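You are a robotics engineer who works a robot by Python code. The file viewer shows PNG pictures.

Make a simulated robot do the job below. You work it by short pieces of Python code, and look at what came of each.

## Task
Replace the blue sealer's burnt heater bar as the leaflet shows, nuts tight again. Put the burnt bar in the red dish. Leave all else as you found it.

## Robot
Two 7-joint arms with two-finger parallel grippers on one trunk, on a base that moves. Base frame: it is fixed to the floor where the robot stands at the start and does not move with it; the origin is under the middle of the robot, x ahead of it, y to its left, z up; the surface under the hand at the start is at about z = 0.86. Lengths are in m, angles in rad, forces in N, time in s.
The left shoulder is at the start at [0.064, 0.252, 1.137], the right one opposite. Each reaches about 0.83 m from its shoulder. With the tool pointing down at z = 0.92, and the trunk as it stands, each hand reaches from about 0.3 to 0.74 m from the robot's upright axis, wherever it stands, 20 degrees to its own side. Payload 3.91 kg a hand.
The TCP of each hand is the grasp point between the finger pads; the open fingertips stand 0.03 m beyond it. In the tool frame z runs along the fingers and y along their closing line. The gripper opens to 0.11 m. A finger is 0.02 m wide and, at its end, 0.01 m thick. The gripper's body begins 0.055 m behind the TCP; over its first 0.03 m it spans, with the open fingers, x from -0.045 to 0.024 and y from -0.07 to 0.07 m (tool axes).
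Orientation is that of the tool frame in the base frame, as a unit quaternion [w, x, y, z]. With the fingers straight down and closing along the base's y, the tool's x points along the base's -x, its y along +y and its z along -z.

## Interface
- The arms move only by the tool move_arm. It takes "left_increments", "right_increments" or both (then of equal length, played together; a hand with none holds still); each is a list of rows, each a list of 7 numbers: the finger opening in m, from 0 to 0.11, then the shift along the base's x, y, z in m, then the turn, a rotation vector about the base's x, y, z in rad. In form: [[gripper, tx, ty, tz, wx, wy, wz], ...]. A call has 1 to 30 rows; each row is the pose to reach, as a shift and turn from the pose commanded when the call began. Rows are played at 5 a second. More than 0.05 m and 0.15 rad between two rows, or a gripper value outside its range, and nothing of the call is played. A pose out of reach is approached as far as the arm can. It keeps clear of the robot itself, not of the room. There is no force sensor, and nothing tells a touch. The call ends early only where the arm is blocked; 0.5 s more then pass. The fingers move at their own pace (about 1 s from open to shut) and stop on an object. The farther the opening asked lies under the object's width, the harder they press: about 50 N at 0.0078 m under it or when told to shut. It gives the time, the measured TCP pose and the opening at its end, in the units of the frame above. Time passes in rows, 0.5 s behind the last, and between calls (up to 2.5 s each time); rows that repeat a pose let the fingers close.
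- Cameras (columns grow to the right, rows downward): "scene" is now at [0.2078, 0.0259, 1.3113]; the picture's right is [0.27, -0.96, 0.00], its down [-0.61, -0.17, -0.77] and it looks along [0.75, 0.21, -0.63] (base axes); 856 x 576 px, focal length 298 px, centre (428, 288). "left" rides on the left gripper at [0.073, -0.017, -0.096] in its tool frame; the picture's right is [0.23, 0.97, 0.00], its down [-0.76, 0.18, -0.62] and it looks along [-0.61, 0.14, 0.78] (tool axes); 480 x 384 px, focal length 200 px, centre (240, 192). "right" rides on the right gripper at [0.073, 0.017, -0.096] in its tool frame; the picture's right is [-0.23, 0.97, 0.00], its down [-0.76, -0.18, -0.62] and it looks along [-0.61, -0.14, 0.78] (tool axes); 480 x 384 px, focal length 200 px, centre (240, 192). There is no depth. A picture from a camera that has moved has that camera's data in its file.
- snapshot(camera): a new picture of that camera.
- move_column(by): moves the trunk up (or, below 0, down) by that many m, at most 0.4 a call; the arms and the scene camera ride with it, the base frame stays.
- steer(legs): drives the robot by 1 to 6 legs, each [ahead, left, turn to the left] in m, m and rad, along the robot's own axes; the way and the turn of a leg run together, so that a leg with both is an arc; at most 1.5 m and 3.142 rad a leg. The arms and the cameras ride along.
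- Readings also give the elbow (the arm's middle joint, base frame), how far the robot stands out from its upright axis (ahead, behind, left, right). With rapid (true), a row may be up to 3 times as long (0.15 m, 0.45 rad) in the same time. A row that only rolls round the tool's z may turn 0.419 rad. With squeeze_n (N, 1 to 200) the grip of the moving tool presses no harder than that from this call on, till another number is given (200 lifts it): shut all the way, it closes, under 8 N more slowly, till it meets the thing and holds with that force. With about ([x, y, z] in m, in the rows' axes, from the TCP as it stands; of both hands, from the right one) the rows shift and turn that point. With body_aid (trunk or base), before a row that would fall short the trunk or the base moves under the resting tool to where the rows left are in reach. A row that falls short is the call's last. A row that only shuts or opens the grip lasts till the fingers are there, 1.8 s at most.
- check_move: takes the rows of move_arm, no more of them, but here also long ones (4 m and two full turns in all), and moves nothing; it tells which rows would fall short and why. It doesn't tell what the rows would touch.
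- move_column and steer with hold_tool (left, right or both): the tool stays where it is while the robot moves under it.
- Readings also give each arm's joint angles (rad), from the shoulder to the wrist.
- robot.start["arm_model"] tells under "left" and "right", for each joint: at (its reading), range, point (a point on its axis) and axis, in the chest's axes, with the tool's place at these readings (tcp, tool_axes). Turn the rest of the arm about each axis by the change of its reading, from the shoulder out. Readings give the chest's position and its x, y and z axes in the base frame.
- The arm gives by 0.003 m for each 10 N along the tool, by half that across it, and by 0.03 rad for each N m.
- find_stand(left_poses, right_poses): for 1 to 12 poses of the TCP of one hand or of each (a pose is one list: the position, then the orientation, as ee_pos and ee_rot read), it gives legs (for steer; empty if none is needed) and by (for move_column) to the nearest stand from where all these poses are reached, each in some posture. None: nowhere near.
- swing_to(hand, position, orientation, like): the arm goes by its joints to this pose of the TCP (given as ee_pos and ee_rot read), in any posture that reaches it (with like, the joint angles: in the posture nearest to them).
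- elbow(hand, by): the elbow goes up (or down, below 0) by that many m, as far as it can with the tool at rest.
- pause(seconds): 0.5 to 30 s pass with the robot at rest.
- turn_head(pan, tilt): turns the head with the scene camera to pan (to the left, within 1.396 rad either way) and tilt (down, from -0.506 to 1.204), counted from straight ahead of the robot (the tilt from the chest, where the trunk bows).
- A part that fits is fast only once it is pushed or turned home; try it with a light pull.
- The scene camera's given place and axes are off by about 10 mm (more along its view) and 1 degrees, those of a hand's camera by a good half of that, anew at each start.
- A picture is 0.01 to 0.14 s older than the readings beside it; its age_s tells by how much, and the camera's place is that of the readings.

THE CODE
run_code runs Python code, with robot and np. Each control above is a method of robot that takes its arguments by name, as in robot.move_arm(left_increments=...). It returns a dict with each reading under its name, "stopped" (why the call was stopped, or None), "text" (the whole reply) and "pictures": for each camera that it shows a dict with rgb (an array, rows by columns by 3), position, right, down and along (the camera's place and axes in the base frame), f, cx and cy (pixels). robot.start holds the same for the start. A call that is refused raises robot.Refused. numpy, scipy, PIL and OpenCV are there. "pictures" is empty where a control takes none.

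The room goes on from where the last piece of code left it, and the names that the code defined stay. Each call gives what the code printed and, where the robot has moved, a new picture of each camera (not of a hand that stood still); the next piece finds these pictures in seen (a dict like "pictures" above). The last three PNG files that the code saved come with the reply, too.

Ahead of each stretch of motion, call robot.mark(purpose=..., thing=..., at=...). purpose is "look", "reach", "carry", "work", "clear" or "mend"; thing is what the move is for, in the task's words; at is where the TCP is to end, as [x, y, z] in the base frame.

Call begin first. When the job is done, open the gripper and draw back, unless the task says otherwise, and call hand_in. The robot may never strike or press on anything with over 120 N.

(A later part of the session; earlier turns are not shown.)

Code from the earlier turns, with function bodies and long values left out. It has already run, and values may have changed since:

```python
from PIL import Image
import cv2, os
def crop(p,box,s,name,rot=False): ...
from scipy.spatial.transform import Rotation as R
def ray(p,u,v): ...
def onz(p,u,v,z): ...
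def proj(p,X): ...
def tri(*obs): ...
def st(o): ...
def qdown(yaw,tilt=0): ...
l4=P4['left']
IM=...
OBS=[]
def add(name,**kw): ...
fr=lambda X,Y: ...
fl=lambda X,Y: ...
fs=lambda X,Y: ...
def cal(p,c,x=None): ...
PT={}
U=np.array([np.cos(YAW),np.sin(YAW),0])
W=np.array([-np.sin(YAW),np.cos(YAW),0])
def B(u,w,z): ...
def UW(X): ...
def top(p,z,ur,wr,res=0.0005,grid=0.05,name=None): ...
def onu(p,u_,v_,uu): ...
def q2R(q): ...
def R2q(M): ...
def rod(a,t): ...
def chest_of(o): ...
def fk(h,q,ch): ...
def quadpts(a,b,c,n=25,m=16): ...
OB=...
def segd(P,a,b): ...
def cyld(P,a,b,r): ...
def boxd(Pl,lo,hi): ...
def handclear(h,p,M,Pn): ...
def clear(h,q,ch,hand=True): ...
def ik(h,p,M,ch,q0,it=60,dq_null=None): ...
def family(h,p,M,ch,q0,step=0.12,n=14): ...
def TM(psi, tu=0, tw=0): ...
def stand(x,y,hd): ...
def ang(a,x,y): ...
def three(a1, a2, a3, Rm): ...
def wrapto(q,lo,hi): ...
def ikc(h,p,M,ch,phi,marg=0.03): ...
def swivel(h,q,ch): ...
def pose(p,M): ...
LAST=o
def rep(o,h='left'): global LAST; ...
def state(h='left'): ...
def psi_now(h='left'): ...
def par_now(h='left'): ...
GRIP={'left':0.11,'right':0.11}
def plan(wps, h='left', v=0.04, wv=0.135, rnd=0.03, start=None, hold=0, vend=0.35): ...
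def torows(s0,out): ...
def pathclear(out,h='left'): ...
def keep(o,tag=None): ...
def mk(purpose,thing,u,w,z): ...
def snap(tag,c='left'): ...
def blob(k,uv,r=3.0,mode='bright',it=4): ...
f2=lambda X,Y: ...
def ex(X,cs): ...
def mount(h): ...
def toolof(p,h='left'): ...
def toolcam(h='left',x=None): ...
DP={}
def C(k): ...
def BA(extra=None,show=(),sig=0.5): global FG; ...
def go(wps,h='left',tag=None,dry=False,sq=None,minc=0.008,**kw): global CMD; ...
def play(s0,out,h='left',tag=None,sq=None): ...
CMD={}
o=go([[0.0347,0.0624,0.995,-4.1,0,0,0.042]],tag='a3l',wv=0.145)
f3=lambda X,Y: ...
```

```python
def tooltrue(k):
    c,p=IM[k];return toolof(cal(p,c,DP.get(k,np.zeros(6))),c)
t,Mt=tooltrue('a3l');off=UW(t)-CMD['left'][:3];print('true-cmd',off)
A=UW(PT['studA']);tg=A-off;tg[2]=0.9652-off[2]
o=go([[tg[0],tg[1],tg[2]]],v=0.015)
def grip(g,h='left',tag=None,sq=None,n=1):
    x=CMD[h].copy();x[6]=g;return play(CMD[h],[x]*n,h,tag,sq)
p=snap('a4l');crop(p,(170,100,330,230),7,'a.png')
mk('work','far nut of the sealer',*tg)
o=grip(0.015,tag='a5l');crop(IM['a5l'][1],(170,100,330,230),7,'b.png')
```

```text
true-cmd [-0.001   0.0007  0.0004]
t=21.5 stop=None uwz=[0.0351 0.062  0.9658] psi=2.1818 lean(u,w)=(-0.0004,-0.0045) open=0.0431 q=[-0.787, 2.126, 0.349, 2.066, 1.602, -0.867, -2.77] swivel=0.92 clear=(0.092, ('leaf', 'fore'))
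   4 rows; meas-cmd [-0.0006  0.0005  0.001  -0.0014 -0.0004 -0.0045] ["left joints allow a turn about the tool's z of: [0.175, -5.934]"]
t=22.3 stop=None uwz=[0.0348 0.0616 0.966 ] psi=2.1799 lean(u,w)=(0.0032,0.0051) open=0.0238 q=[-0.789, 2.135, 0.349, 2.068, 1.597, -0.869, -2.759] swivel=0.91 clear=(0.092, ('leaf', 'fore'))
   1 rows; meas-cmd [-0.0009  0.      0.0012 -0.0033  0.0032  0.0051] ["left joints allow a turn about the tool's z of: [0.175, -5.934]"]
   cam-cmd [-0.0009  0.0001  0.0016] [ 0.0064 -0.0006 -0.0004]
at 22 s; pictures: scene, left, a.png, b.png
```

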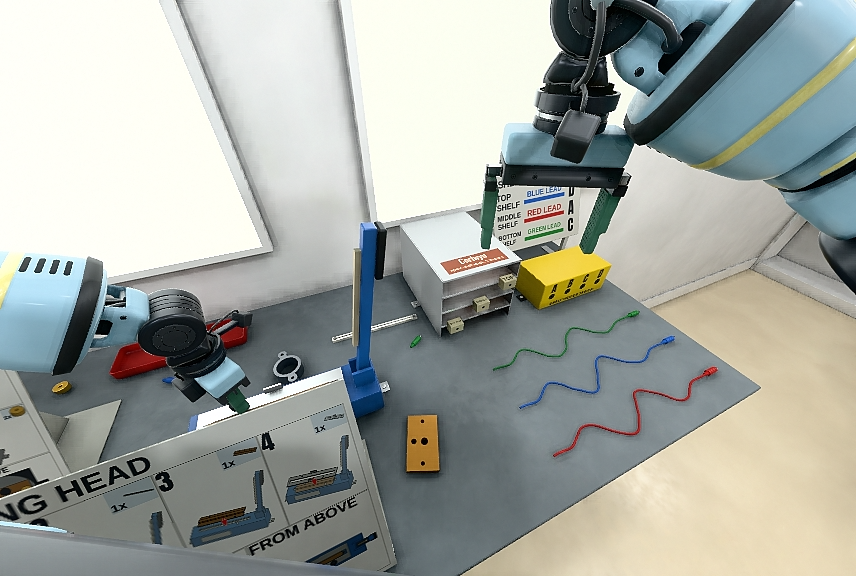

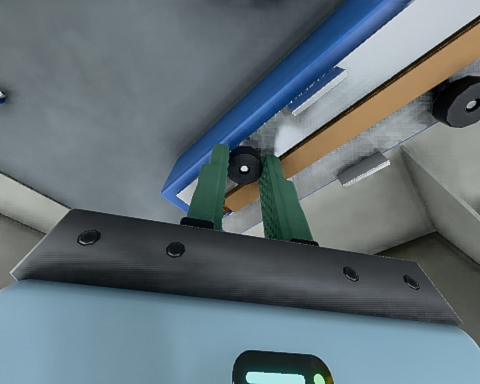

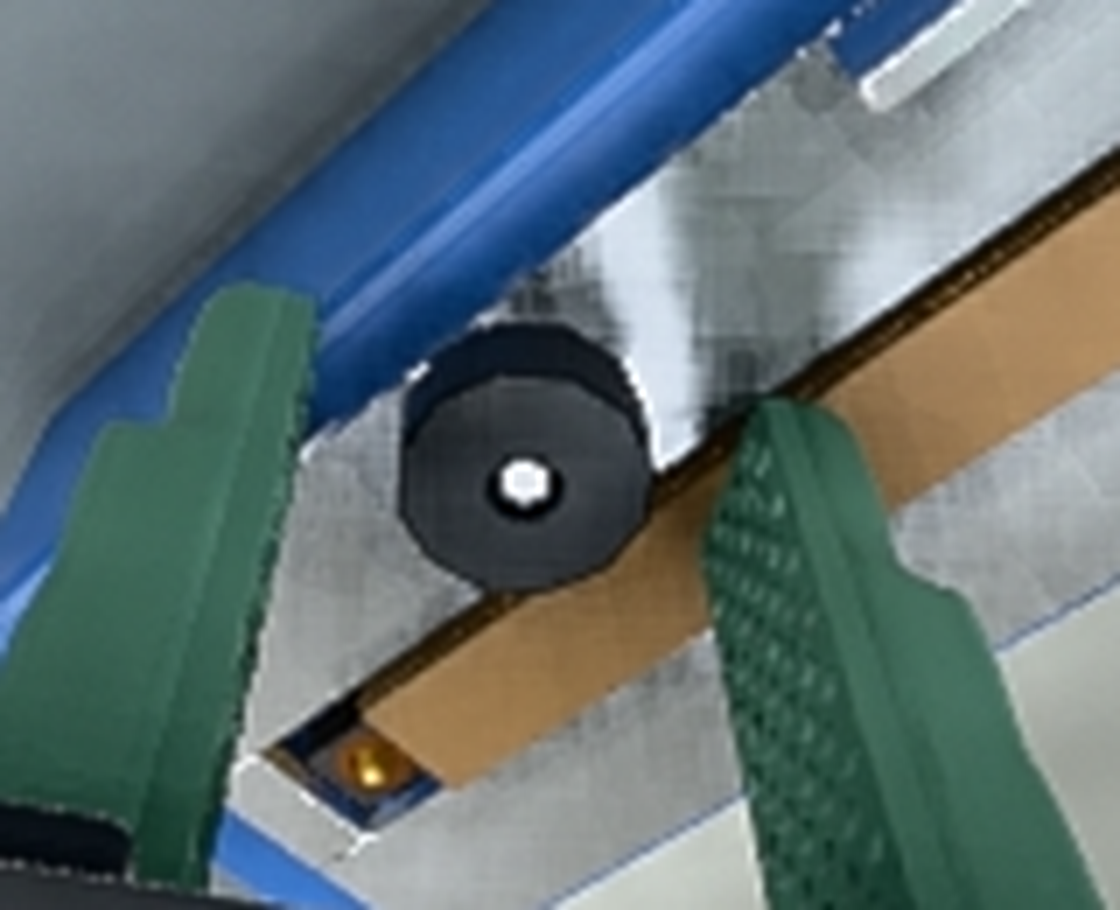

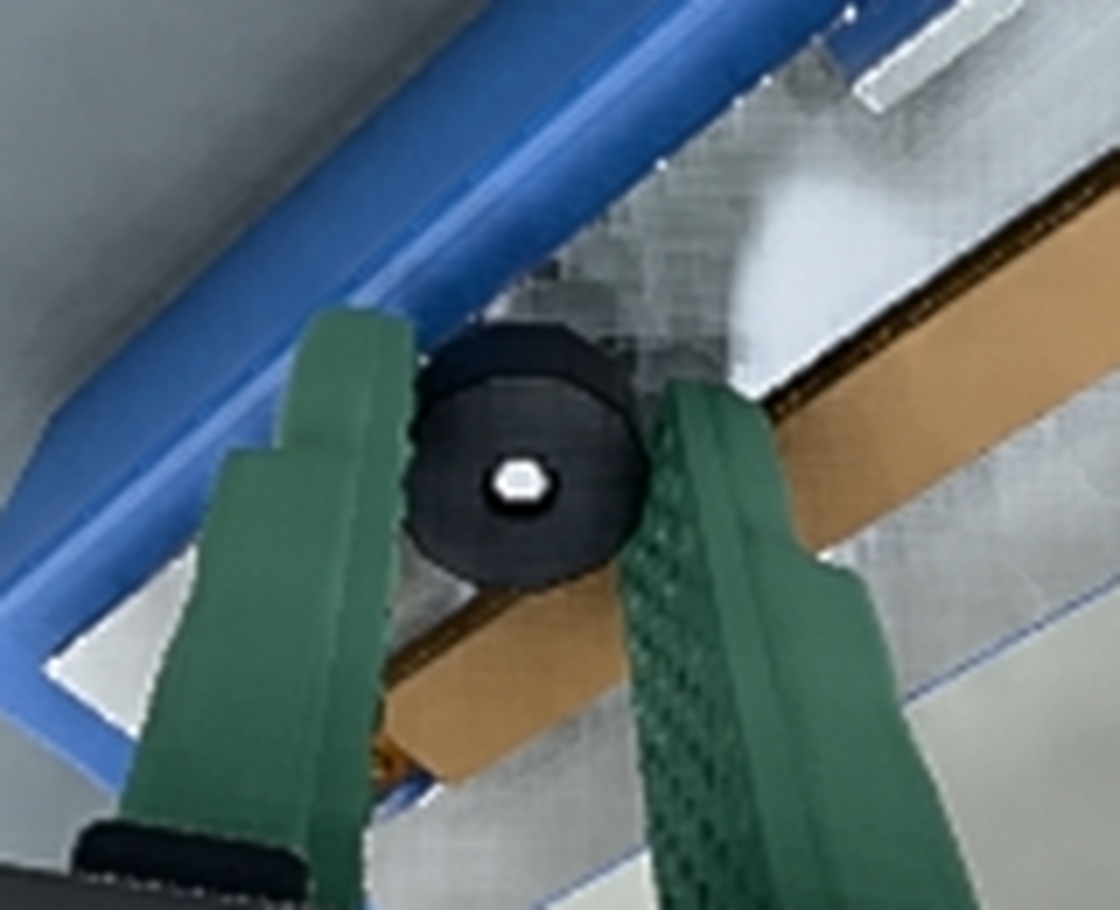

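```python
def twist(dpsi,dz=0.0,g=None,h='left',tag=None,step=0.38,pre=(),post=(),sq=None):
    s0=CMD[h].copy();n=1
    while True:
        k=np.arange(n);wt=np.minimum(1,np.minimum(0.45+0.4*k,0.4+0.4*(n-1-k)))
        if wt.sum()*step>=abs(dpsi): break
        n+=1
    s=np.cumsum(wt)/wt.sum();out=[]
    for gg in pre: x=s0.copy();x[6]=gg;out.append(x)
    for t in s:
        x=s0.copy();x[3]+=dpsi*t;x[2]+=dz*t;x[6]=GRIP[h] if g is None else g;out.append(x)
    for gg in post: x=out[-1].copy();x[6]=gg;out.append(x)
    pc=pathclear(out,h);assert pc[0]>0.008,pc
    return play(s0,out,h,tag,sq)
try:
    o=twist(3.14,0.001,tag='a6l')
except robot.Refused as e: print('refused',e)
crop(IM['a6l'][1],(170,100,330,230),7,'a.png')
```

```text
t=24.7 stop=None uwz=[0.0338 0.0616 0.9671] psi=-0.9643 lean(u,w)=(-0.0049,-0.0040) open=0.0238 q=[-0.754, 2.175, 0.286, 2.066, 1.641, -0.81, 0.36] swivel=0.86 clear=(0.076, ('leaf', 'cam'))
   10 rows; meas-cmd [-0.0019  0.0001  0.0013 -0.0043 -0.0049 -0.004 ] ["left joints allow a turn about the tool's z of: [3.316, -2.793]"]
   cam-cmd [-0.0001  0.0013  0.0012] [-0.0051 -0.0003 -0.0034]
at 25 s; pictures: scene, left, a.png
```

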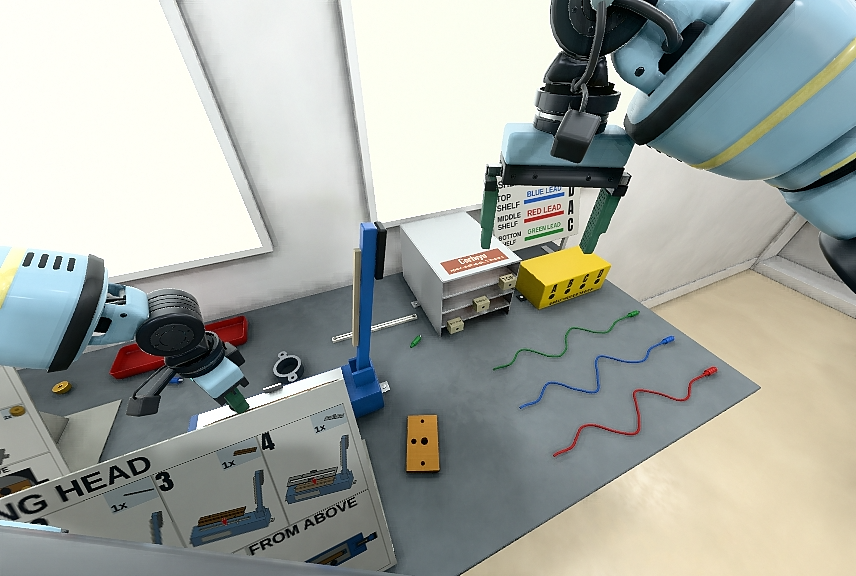

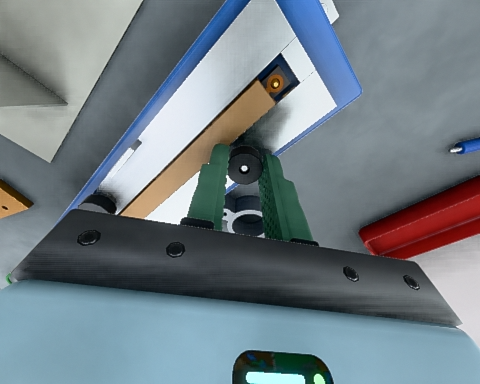

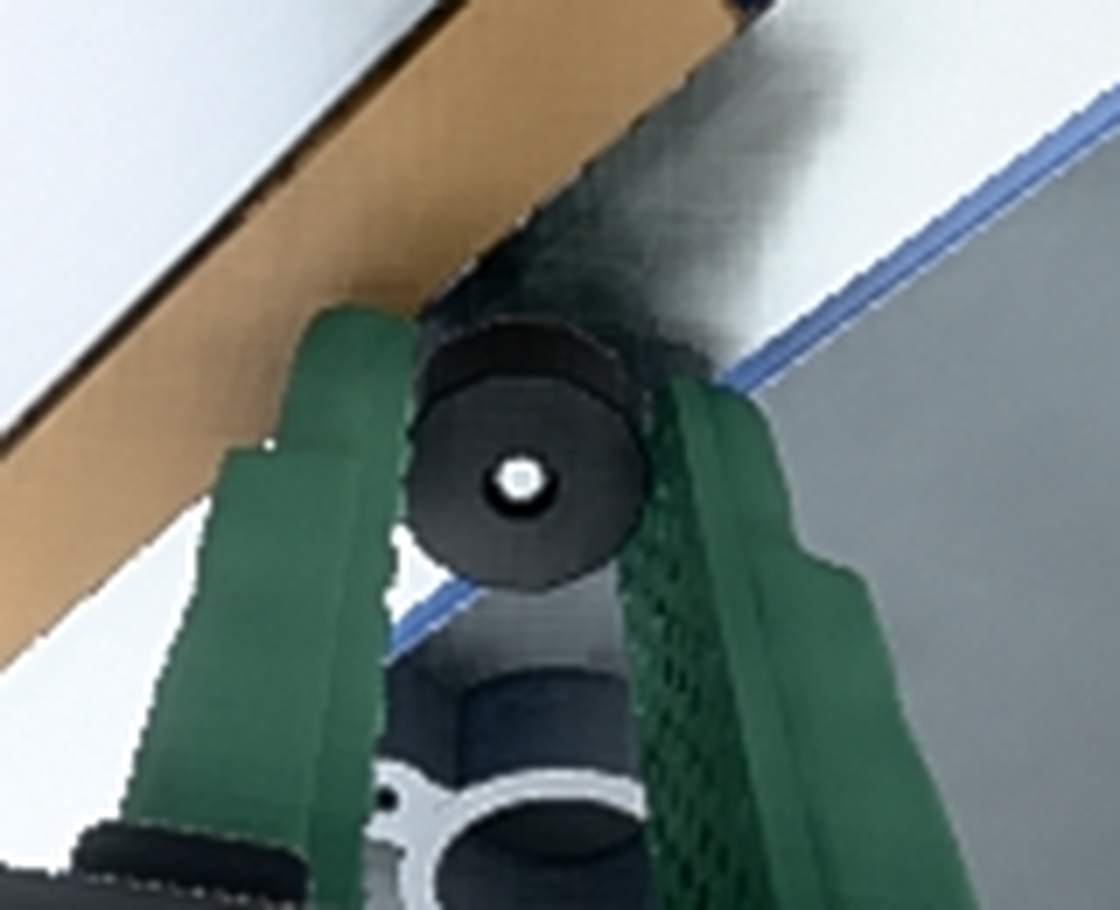

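```python
o=twist(2.55,0.0012,tag='a7l')
def strip(ks,box=(215,135,275,195),s=8,name='a.png'):
    ims=[Image.fromarray(IM[k][1]['rgb']).crop(box).resize(((box[2]-box[0])*s,(box[3]-box[1])*s),Image.BICUBIC) for k in ks]
    ims=[np.array(i) for i in ims];ims=[(255*(i/255.)**0.7).astype(np.uint8) for i in ims]
    Image.fromarray(np.hstack(ims)).save(name)
strip(['a5l','a6l','a7l'])
for k in['a4l','a5l','a6l','a7l']: print(k,blob(k,(244.4,168.5),5.5))
```

```text
t=26.8 stop=None uwz=[0.0346 0.06   0.9677] psi=1.5953 lean(u,w)=(0.0013,-0.0015) open=0.0238 q=[-0.688, 2.278, 0.175, 2.082, 1.696, -0.702, 2.916] swivel=0.73 clear=(0.1, ('leaf', 'fore'))
   9 rows; meas-cmd [-0.0011 -0.0016  0.0007  0.0053  0.0013 -0.0015] ["left joints allow a turn about the tool's z of: [5.934, -0.175]"]
   cam-cmd [-0.0007  0.0007 -0.0012] [ 0.0019 -0.0029  0.0044]
a4l (np.float64(245.0), np.float64(168.77))
a5l (np.float64(244.34), np.float64(168.61))
a6l (np.float64(244.35), np.float64(168.34))
a7l (np.float64(244.39), np.float64(168.0))
at 27 s; pictures: scene, left, a.png
```

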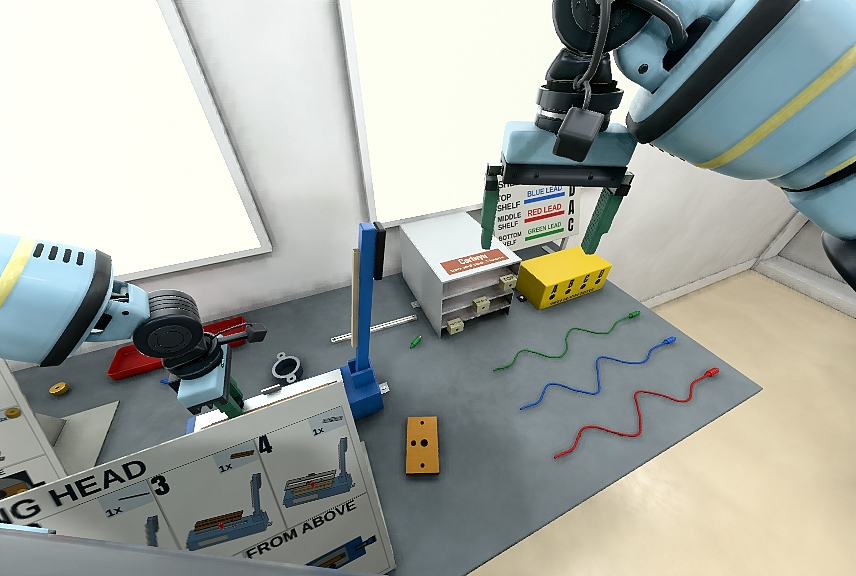

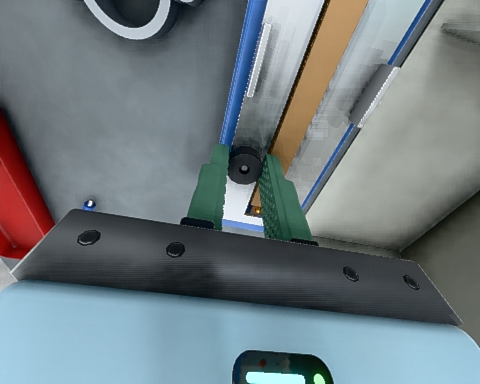

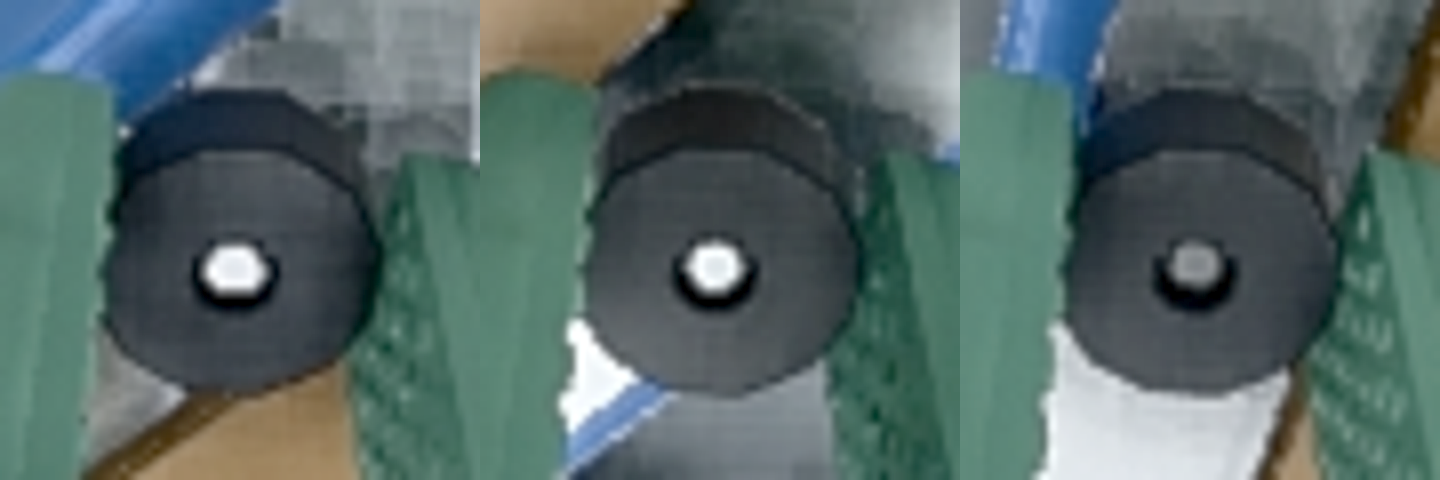

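```python
ZA0=tg[2];print(CMD['left'],ZA0)
def stroke(z0,p0,p1,dz,tag,gopen=0.037,gs=0.015):
    twist(p0-CMD['left'][3],z0-CMD['left'][2],g=gopen,pre=[gopen],post=[gs],step=0.41)
    return twist(p1-p0,dz,tag=tag,step=0.40)
o=stroke(ZA0+0.0008,-4.1,1.58,0.003,'a8l')
strip(['a5l','a7l','a8l']);print(blob('a8l',(244.4,167.5),5.5))
```

```text
[0.0357 0.0615 0.967  1.59   0.     0.     0.015 ] 0.9648366410334043
t=31.3 stop=None uwz=[0.0335 0.0623 0.967 ] psi=2.1773 lean(u,w)=(-0.0017,0.0011) open=0.0227 q=[-0.747, 2.122, 0.333, 2.084, 1.599, -0.874, -2.765] swivel=0.92 clear=(0.092, ('leaf', 'fore'))
   18 rows; meas-cmd [-0.0022  0.0007  0.0014 -0.0059 -0.0017  0.0011] ["left joints allow a turn about the tool's z of: [0.175, -5.934]"]
t=34.9 stop=None uwz=[0.0347 0.0611 0.9677] psi=1.5784 lean(u,w)=(0.0017,0.0041) open=0.0224 q=[-0.71, 2.276, 0.188, 2.072, 1.698, -0.712, 2.902] swivel=0.73 clear=(0.099, ('leaf', 'fore'))
   16 rows; meas-cmd [-0.001  -0.0005 -0.0009 -0.0016  0.0017  0.0041] ["left joints allow a turn about the tool's z of: [5.934, -0.175]"]
   cam-cmd [ 0.0006  0.0011 -0.0024] [0.0044 0.0003 0.0006]
(np.float64(243.68), np.float64(167.35))
at 35 s; pictures: scene, a.png
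```

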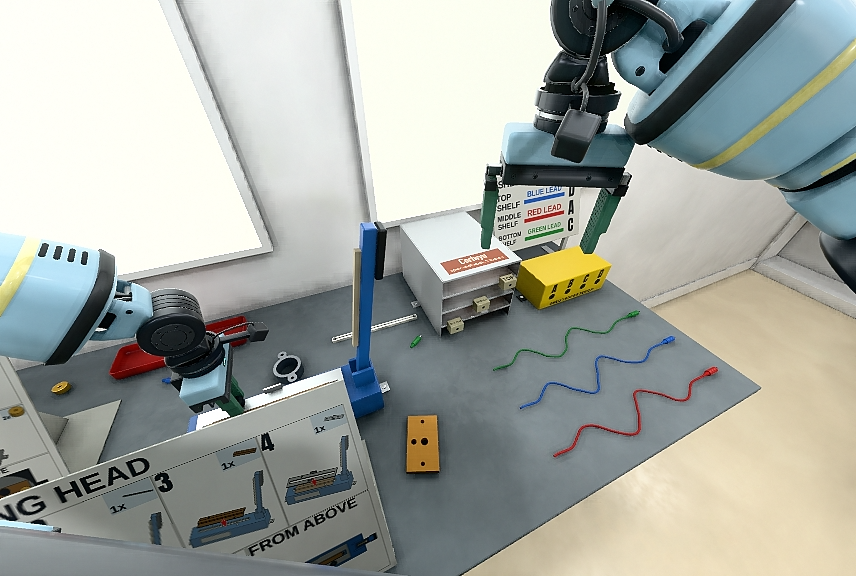

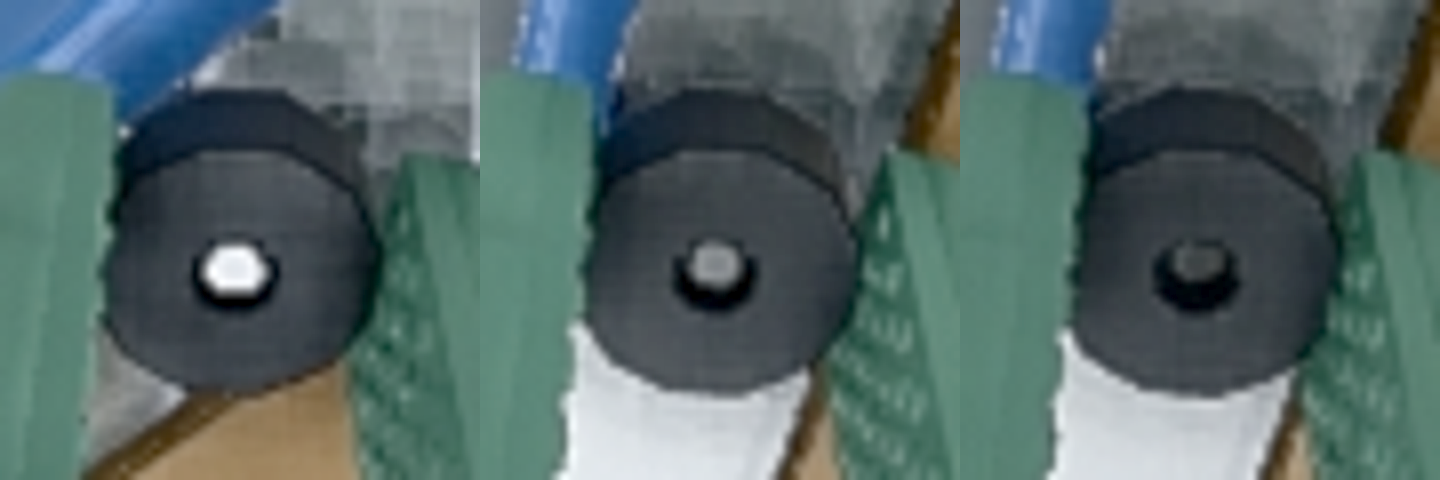

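```python
o=stroke(ZA0+0.0016,-4.1,1.58,0.0035,'a9l')
strip(['a7l','a8l','a9l'])
```

```text
t=39.4 stop=None uwz=[0.0349 0.061  0.9659] psi=2.1844 lean(u,w)=(0.0038,0.0024) open=0.024 q=[-0.78, 2.128, 0.344, 2.073, 1.593, -0.867, -2.758] swivel=0.92 clear=(0.092, ('leaf', 'fore'))
   18 rows; meas-cmd [-0.0008 -0.0005 -0.0005  0.0012  0.0038  0.0024] ["left joints allow a turn about the tool's z of: [0.175, -5.934]"]
t=43.0 stop=None uwz=[0.0354 0.062  0.9668] psi=1.5784 lean(u,w)=(0.0002,0.0028) open=0.0236 q=[-0.714, 2.267, 0.194, 2.072, 1.693, -0.716, 2.899] swivel=0.74 clear=(0.099, ('leaf', 'fore'))
   16 rows; meas-cmd [-0.0003  0.0004 -0.0031 -0.0016  0.0002  0.0028] ["left joints allow a turn about the tool's z of: [5.934, -0.175]"]
   cam-cmd [ 0.0005  0.0023 -0.0019] [ 0.0023 -0.0003 -0.0002]
at 43 s; pictures: scene, a.png
```

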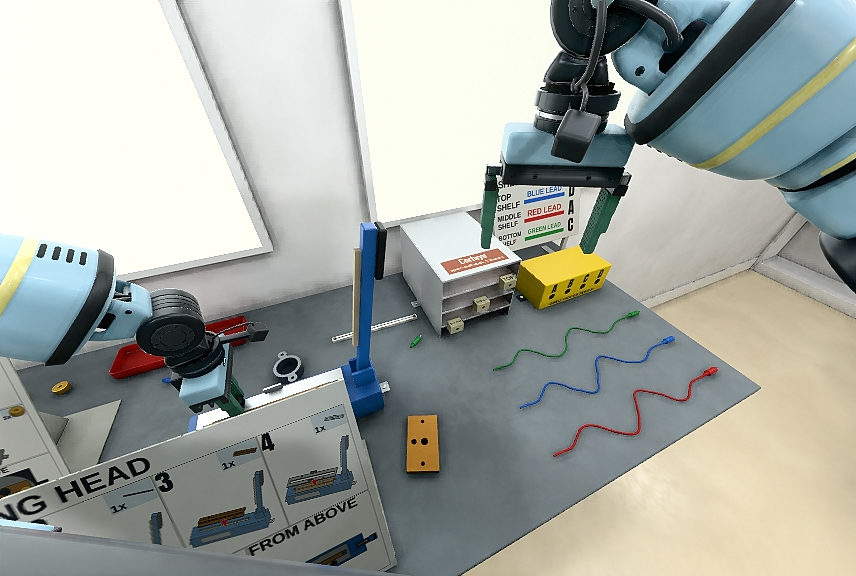

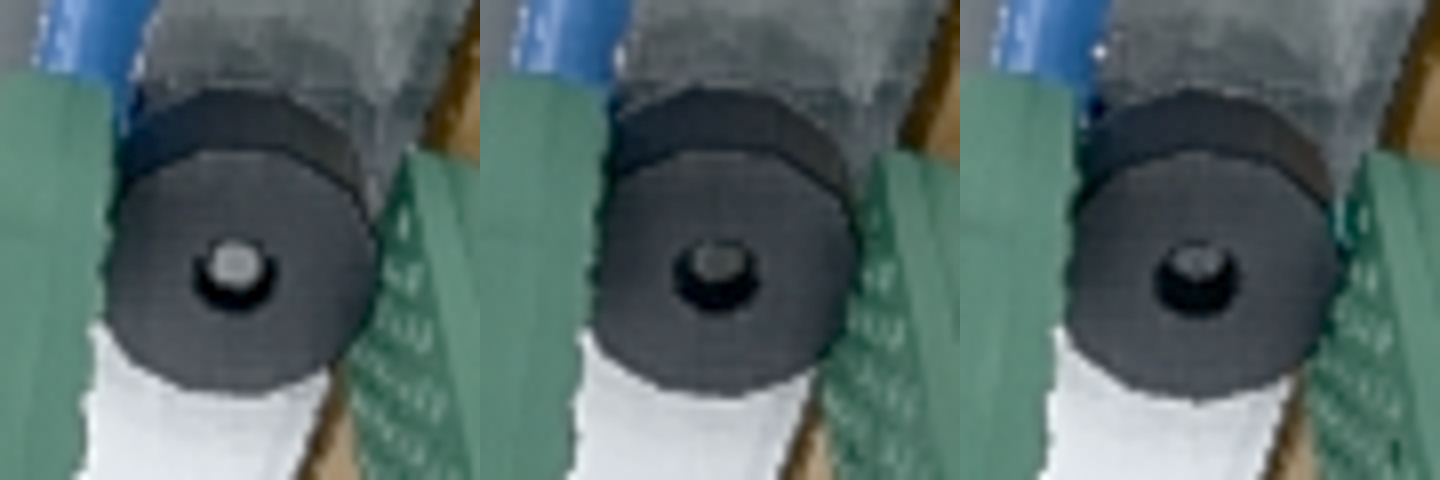

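```python
def dzerr(tag):
    t,Mt=toolof(IM[tag][1]);return (t[2]+LAST['left_ee_pos'][2])/2-CMD['left'][2]
tags=['a9l']
for k in (3,4):
    tag=f'a{k+7}l';o=stroke(ZA0+0.0007*k,-4.1,1.58,0.004,tag);tags.append(tag);e=dzerr(tag);print(k+1,'dz',e)
    if e>-0.0012: break
strip(tags)
```

```text
t=47.5 stop=None uwz=[0.0346 0.0618 0.9665] psi=2.1818 lean(u,w)=(-0.0034,0.0021) open=0.0241 q=[-0.744, 2.121, 0.335, 2.084, 1.604, -0.878, -2.766] swivel=0.92 clear=(0.092, ('leaf', 'fore'))
   18 rows; meas-cmd [-0.0011  0.0003 -0.0004 -0.0014 -0.0034  0.0021] ["left joints allow a turn about the tool's z of: [0.175, -5.934]"]
t=51.1 stop=None uwz=[0.033  0.0623 0.9668] psi=1.5827 lean(u,w)=(-0.0024,0.0058) open=0.0241 q=[-0.695, 2.271, 0.187, 2.079, 1.696, -0.716, 2.902] swivel=0.74 clear=(0.1, ('leaf', 'fore'))
   16 rows; meas-cmd [-0.0027  0.0008 -0.0041  0.0027 -0.0024  0.0058] ["left joints allow a turn about the tool's z of: [5.934, -0.175]"]
   cam-cmd [-0.0001  0.0011 -0.0035] [0.0042 0.0026 0.0023]
4 dz -0.0038034926549020964
t=55.6 stop=None uwz=[0.0353 0.0618 0.9682] psi=2.1799 lean(u,w)=(0.0011,0.0017) open=0.024 q=[-0.763, 2.122, 0.344, 2.079, 1.599, -0.88, -2.765] swivel=0.92 clear=(0.092, ('leaf', 'fore'))
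   18 rows; meas-cmd [-0.0004  0.0003  0.0006 -0.0032  0.0011  0.0017] ["left joints allow a turn about the tool's z of: [0.175, -5.934]"]
t=59.2 stop=None uwz=[0.0347 0.0614 0.9709] psi=1.5784 lean(u,w)=(-0.0011,0.0043) open=0.024 q=[-0.677, 2.262, 0.188, 2.082, 1.705, -0.733, 2.89] swivel=0.75 clear=(0.101, ('leaf', 'fore'))
   16 rows; meas-cmd [-0.001  -0.0002 -0.0007 -0.0016 -0.0011  0.0043] ["left joints allow a turn about the tool's z of: [5.76, -0.175]"]
   cam-cmd [ 0.0014  0.0019 -0.0005] [0.0043 0.0013 0.0001]
5 dz -0.0006178136656933564
at 59 s; pictures: scene, left, a.png
```

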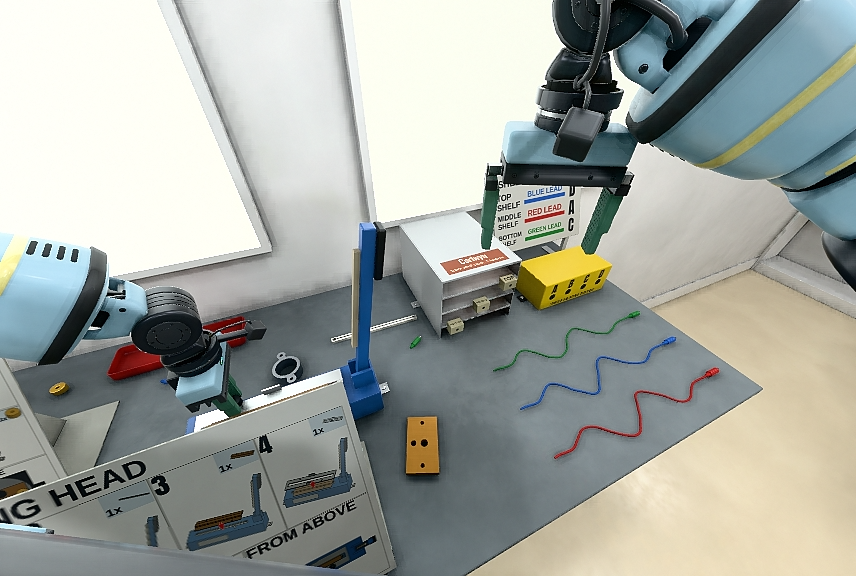

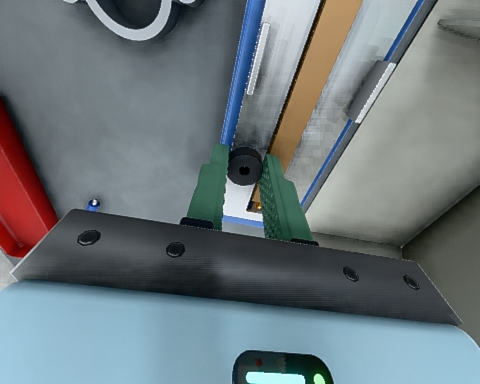

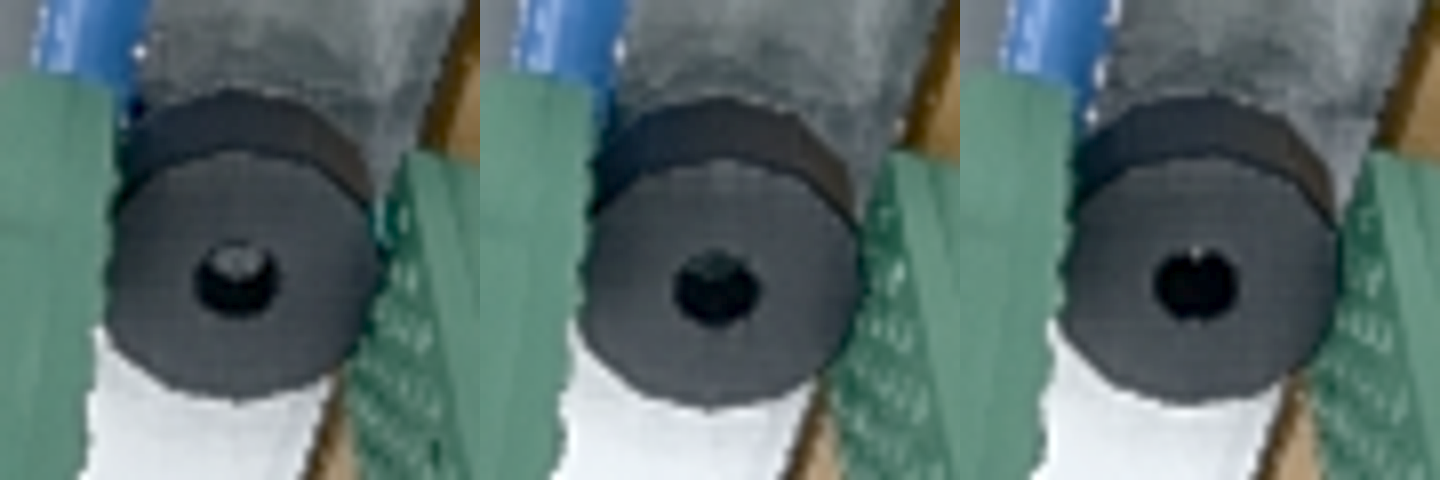

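```python
NA=[0.015,0.255]
mk('carry','far nut of the sealer',NA[0],NA[1],0.897)
o=go([[None,None,0.992]],v=0.012,tag='a12l')
crop(IM['a12l'][1],(170,80,330,230),6,'a.png')
```

```text
t=60.4 stop=None uwz=[0.0352 0.062  0.9924] psi=1.5769 lean(u,w)=(0.0002,0.0028) open=0.024 q=[-0.606, 2.246, 0.182, 2.101, 1.745, -0.782, 2.857] swivel=0.79 clear=(0.092, ('leaf', 'body'))
   4 rows; meas-cmd [-0.0005  0.0005  0.0004 -0.0031  0.0002  0.0028] ["left joints allow a turn about the tool's z of: [5.76, -0.349]"]
   cam-cmd [-0.0001  0.0015 -0.0013] [ 0.0039  0.0023 -0.0036]
at 60 s; pictures: scene, left, a.png
```

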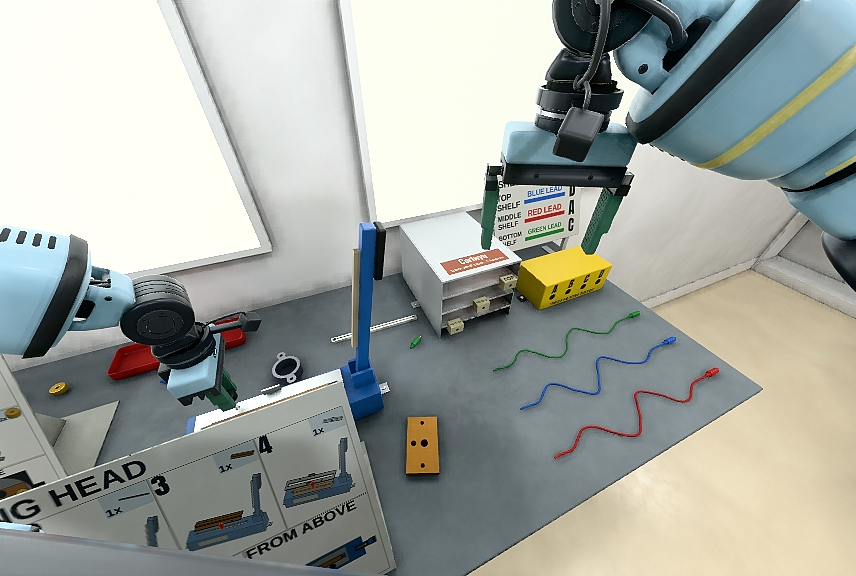

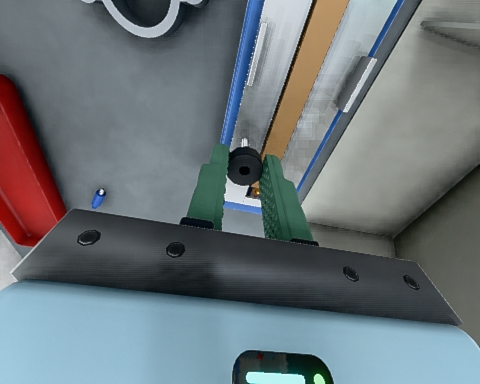

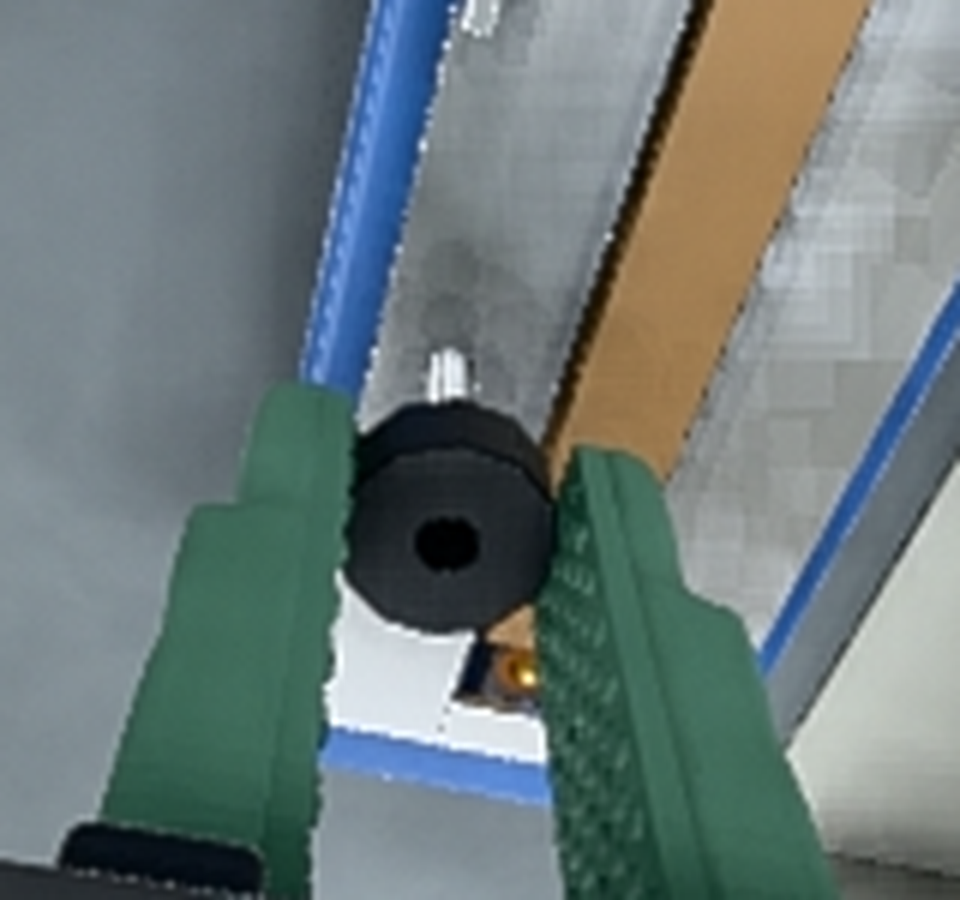

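```python
def posture(uwz,psi,tu=0,tw=0,c=None,phis=(0.4,0.6,0.8,1.0,1.2,1.4)):
    c=c or chest_of(LAST)
    for phi in phis:
        f=sorted([q for q in ikc('left',B(*uwz),TM(psi,tu,tw),c,phi) if q[5]<0 and q[1]>1.45],key=lambda q:-q[1])
        print('  ',phi,(np.round(f[0],2),clear('left',f[0],c)) if f else None)
posture((0.015,0.255,0.897),1.58)
crop(IM['a6l'][1],(0,0,400,230),3.5,'a.png')
crop(IM['a1l'][1],(60,0,440,200),3.6,'b.png')
crop(l4,(150,0,300,130),8,'c.png')
```

```text
0.4 (array([-0.49,  2.11, -0.48,  1.97,  1.72, -0.36,  2.43]), (0.013, ('vane', 'body')))
   0.6 (array([-0.32,  1.96, -0.52,  1.97,  1.59, -0.54,  2.46]), (0.013, ('vane', 'body')))
   0.8 (array([-0.04,  1.83, -0.66,  1.97,  1.5 , -0.71,  2.45]), (0.013, ('vane', 'body')))
   1.0 (array([ 0.59,  1.73, -1.16,  1.97,  1.41, -0.88,  2.42]), (0.013, ('vane', 'body')))
   1.2 (array([ 1.64,  1.74, -2.08,  1.97,  1.34, -1.05,  2.38]), (0.008, ('leaf', 'fore')))
   1.4 (array([ 2.2 ,  1.85, -2.51,  1.97,  1.26, -1.21,  2.33]), (-0.003, ('leaf', 'fore')))
at 60 s; pictures: a.png, b.png, c.png
```

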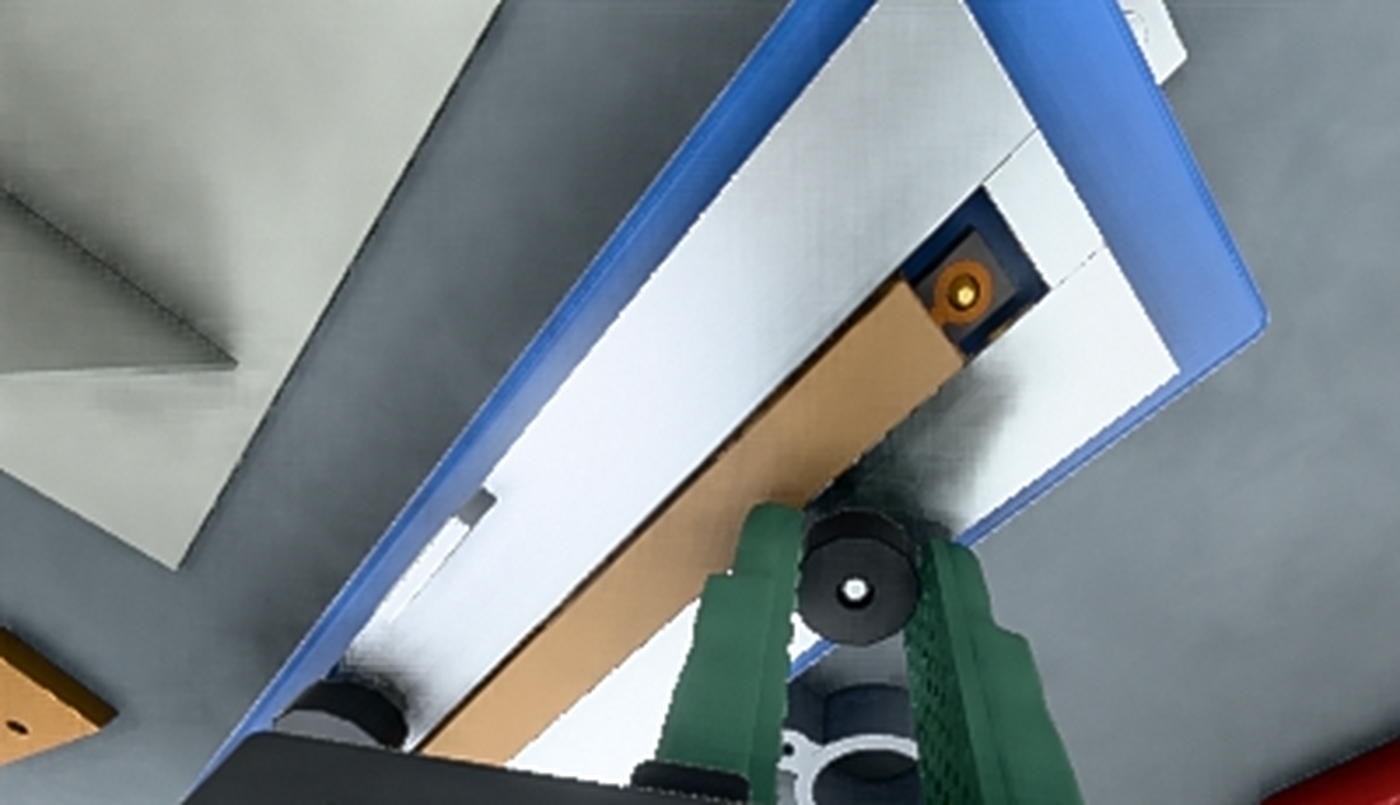

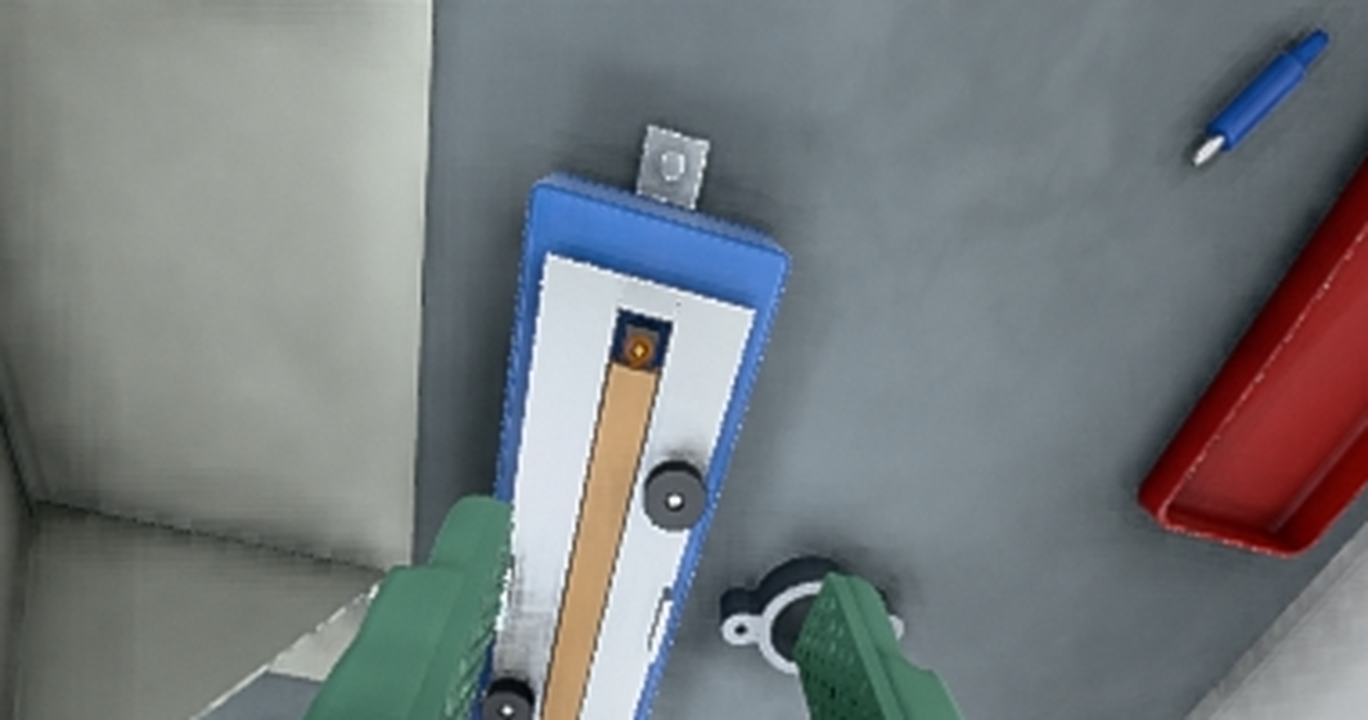

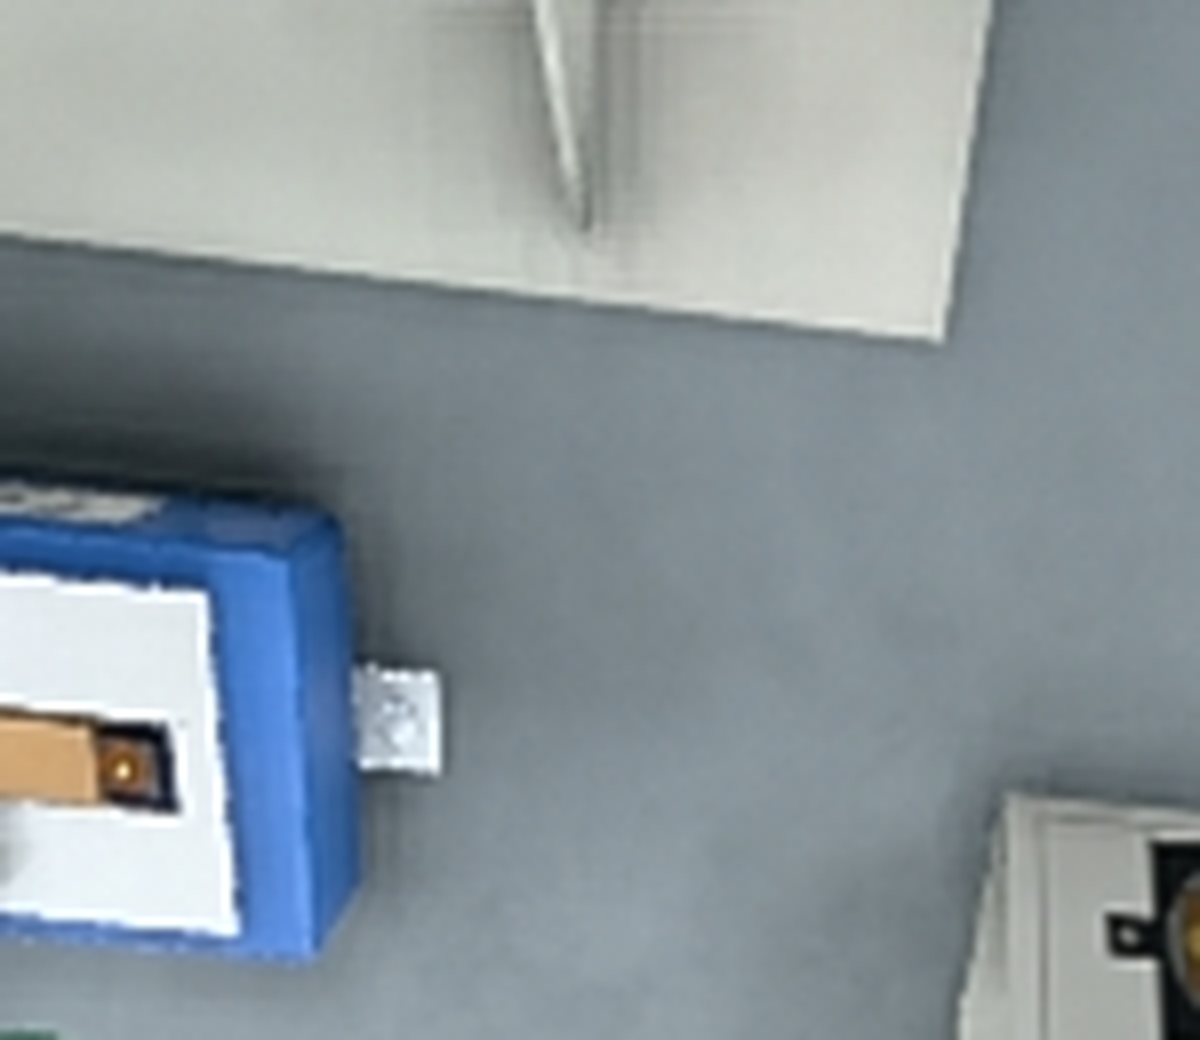

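```python
add('tabN',a1l=(240,35),l4=(205.1,83.9),a2l=f2(391,77));add('tabF',a1l=(257.2,39.2),l4=(205.4,97),a2l=f2(486,103),a6l=(339.1,15.7))
add('footFR',a6l=(178/3.5,570/3.5));add('fFL',a6l=(1180/3.5,372/3.5),a1l=(60+755/3.6,312/3.6));add('fNL',a1l=(60+547/3.6,253/3.6),a4l=(170+268/7,100+0))
OBS.pop();add('fFL',a5l=(170+45/7,100+668/7))
add('studA',a4l=blob('a4l',(245,168.7),5.5),a5l=(244.34,168.61),a6l=(244.35,168.34),a1l=blob('a1l',(247.4,139),4));add('pinL',a6l=(964/3.5,294/3.5),a4l=(170+370/7,100+768/7))
add('studB',a5l=blob('a5l',(470,104),6),a1l=blob('a1l',(201,197.5),3));add('ringear',a6l=(170+386/7,100+799/7),a1l=(60+740/3.6,629/3.6))
BA(ex,['studA','studB','pinL','fFL','tabN','tabF','footFR'])
NA=[0.06,0.225]
posture((*NA,0.897),1.58)
```

```text
left [-0.002   0.0021  0.0026  0.0048 -0.007  -0.0011] FG [0.0098 0.0306 0.001 ] cost 44.9
studA [0.035  0.0622 0.9446] sd [0.0004 0.0004 0.002 ] [('r4', [-0.1, 0.1]), ('l4', [-0.1, 0.1]), ('sc4', [0.0, 0.4]), ('a2l', [0.1, 0.1]), ('r5', [0.1, 0.1]), ('sc5', [0.0, 0.2]), ('sc6', [0.1, 0.2]), ('a3l', [-0.1, 0.0]), ('a4l', [-0.1, -0.0]), ('a5l', [0.2, -0.0]), ('a6l', [0.1, -0.1]), ('a1l', [0.0, 0.2])]
studB [-0.0165 -0.0573  0.9444] sd [0.0006 0.0007 0.0021] [('r4', [0.2, -0.1]), ('l4', [-0.1, 0.0]), ('a2l', [0.1, 0.1]), ('r5', [0.0, -0.1]), ('a3l', [0.1, 0.0]), ('a5l', [-0.1, -0.0]), ('a1l', [-0.1, 0.4])]
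pinL [0.0104 0.1083 0.9328] sd [0.0004 0.0004 0.0021] [('r4', [-0.4, 0.3]), ('l4', [0.0, -0.2]), ('a2l', [0.3, -0.2]), ('a3l', [-0.2, 0.1]), ('a6l', [0.1, -0.0]), ('a4l', [0.4, 0.1])]
fFL [0.0469 0.1291 0.9303] sd [0.0005 0.0005 0.0021] [('r4', [-0.4, -0.1]), ('l4', [-0.2, 0.1]), ('sc4', [0.4, 0.5]), ('a2l', [0.1, 0.2]), ('a6l', [-0.1, -0.2]), ('a1l', [0.1, -0.2]), ('a5l', [-0.3, 0.0])]
tabN [-0.0008  0.1696  0.856 ] sd [0.0008 0.0007 0.0054] [('a1l', [0.1, -0.1]), ('l4', [-0.0, -0.0]), ('a2l', [-0.0, 0.1])]
tabF [0.0228 0.1703 0.8598] sd [0.0008 0.0007 0.0031] [('a1l', [-0.3, -0.1]), ('l4', [0.1, -0.5]), ('a2l', [-0.4, -0.3]), ('a6l', [0.2, 0.6])]
footFR [-0.0831 -0.132   0.8614] sd [0.0013 0.0012 0.0028] [('r4', [0.2, 0.7]), ('r2', [-0.2, 0.2]), ('a6l', [-0.1, -0.3])]
   0.4 (array([-0.67,  2.18, -0.27,  1.85,  1.96, -0.4 ,  2.29]), (0.041, ('vane', 'wrist')))
   0.6 (array([-0.6 ,  2.03, -0.21,  1.85,  1.76, -0.56,  2.39]), (0.041, ('vane', 'wrist')))
   0.8 (array([-0.53,  1.88, -0.15,  1.85,  1.62, -0.72,  2.43]), (0.041, ('vane', 'wrist')))
   1.0 (array([-0.45,  1.72, -0.1 ,  1.85,  1.51, -0.88,  2.42]), (0.041, ('vane', 'wrist')))
   1.2 (array([ 1.25,  1.58, -1.67,  1.85,  1.41, -1.05,  2.4 ]), (0.032, ('leaf', 'fore')))
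   1.4 None
at 60 s; pictures: none, as the robot has not moved
```

```python
mk('carry','far nut of the sealer',NA[0],NA[1],0.892)
o=go([[NA[0]-0.004,NA[1]-0.01,0.992],[NA[0],NA[1],0.95],[NA[0],NA[1],0.898]],tag='a13l',v=0.035)
o=go([[None,None,0.8895]],v=0.005,tag='a14l')
def shift(k1,k2,box):
    a=cv2.cvtColor(IM[k1][1]['rgb'],cv2.COLOR_RGB2GRAY).astype(np.float32);b=cv2.cvtColor(IM[k2][1]['rgb'],cv2.COLOR_RGB2GRAY).astype(np.float32)
    return a,b
Image.fromarray(np.hstack([IM[k][1]['rgb'][:260] for k in('a13l','a14l')])).resize((1632,442),Image.LANCZOS).save('a.png')
```

```text
t=62.5 stop=None uwz=[0.0581 0.2259 0.8985] psi=1.5769 lean(u,w)=(0.0015,0.0013) open=0.024 q=[-0.485, 1.791, -0.12, 1.852, 1.552, -0.819, 2.426] swivel=0.91 clear=(0.041, ('vane', 'wrist'))
   9 rows; meas-cmd [-0.0019  0.0009  0.0005 -0.0031  0.0015  0.0013] ["left joints allow a turn about the tool's z of: [5.411, -0.524]"]
   cam-cmd [0.0004 0.0024 0.0002] [ 0.0057  0.0003 -0.0038]
t=63.6 stop=None uwz=[0.0607 0.2249 0.8932] psi=1.5769 lean(u,w)=(0.0017,0.0041) open=0.024 q=[-0.567, 1.782, -0.047, 1.836, 1.543, -0.817, 2.428] swivel=0.92 clear=(0.042, ('vane', 'wrist'))
   4 rows; meas-cmd [ 0.0007 -0.0001  0.0037 -0.0031  0.0017  0.0041] ["left joints allow a turn about the tool's z of: [5.411, -0.524]"]
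   cam-cmd [-0.      0.0014  0.0026] [ 0.0052  0.0013 -0.0052]
at 64 s; pictures: scene, left, a.png
```

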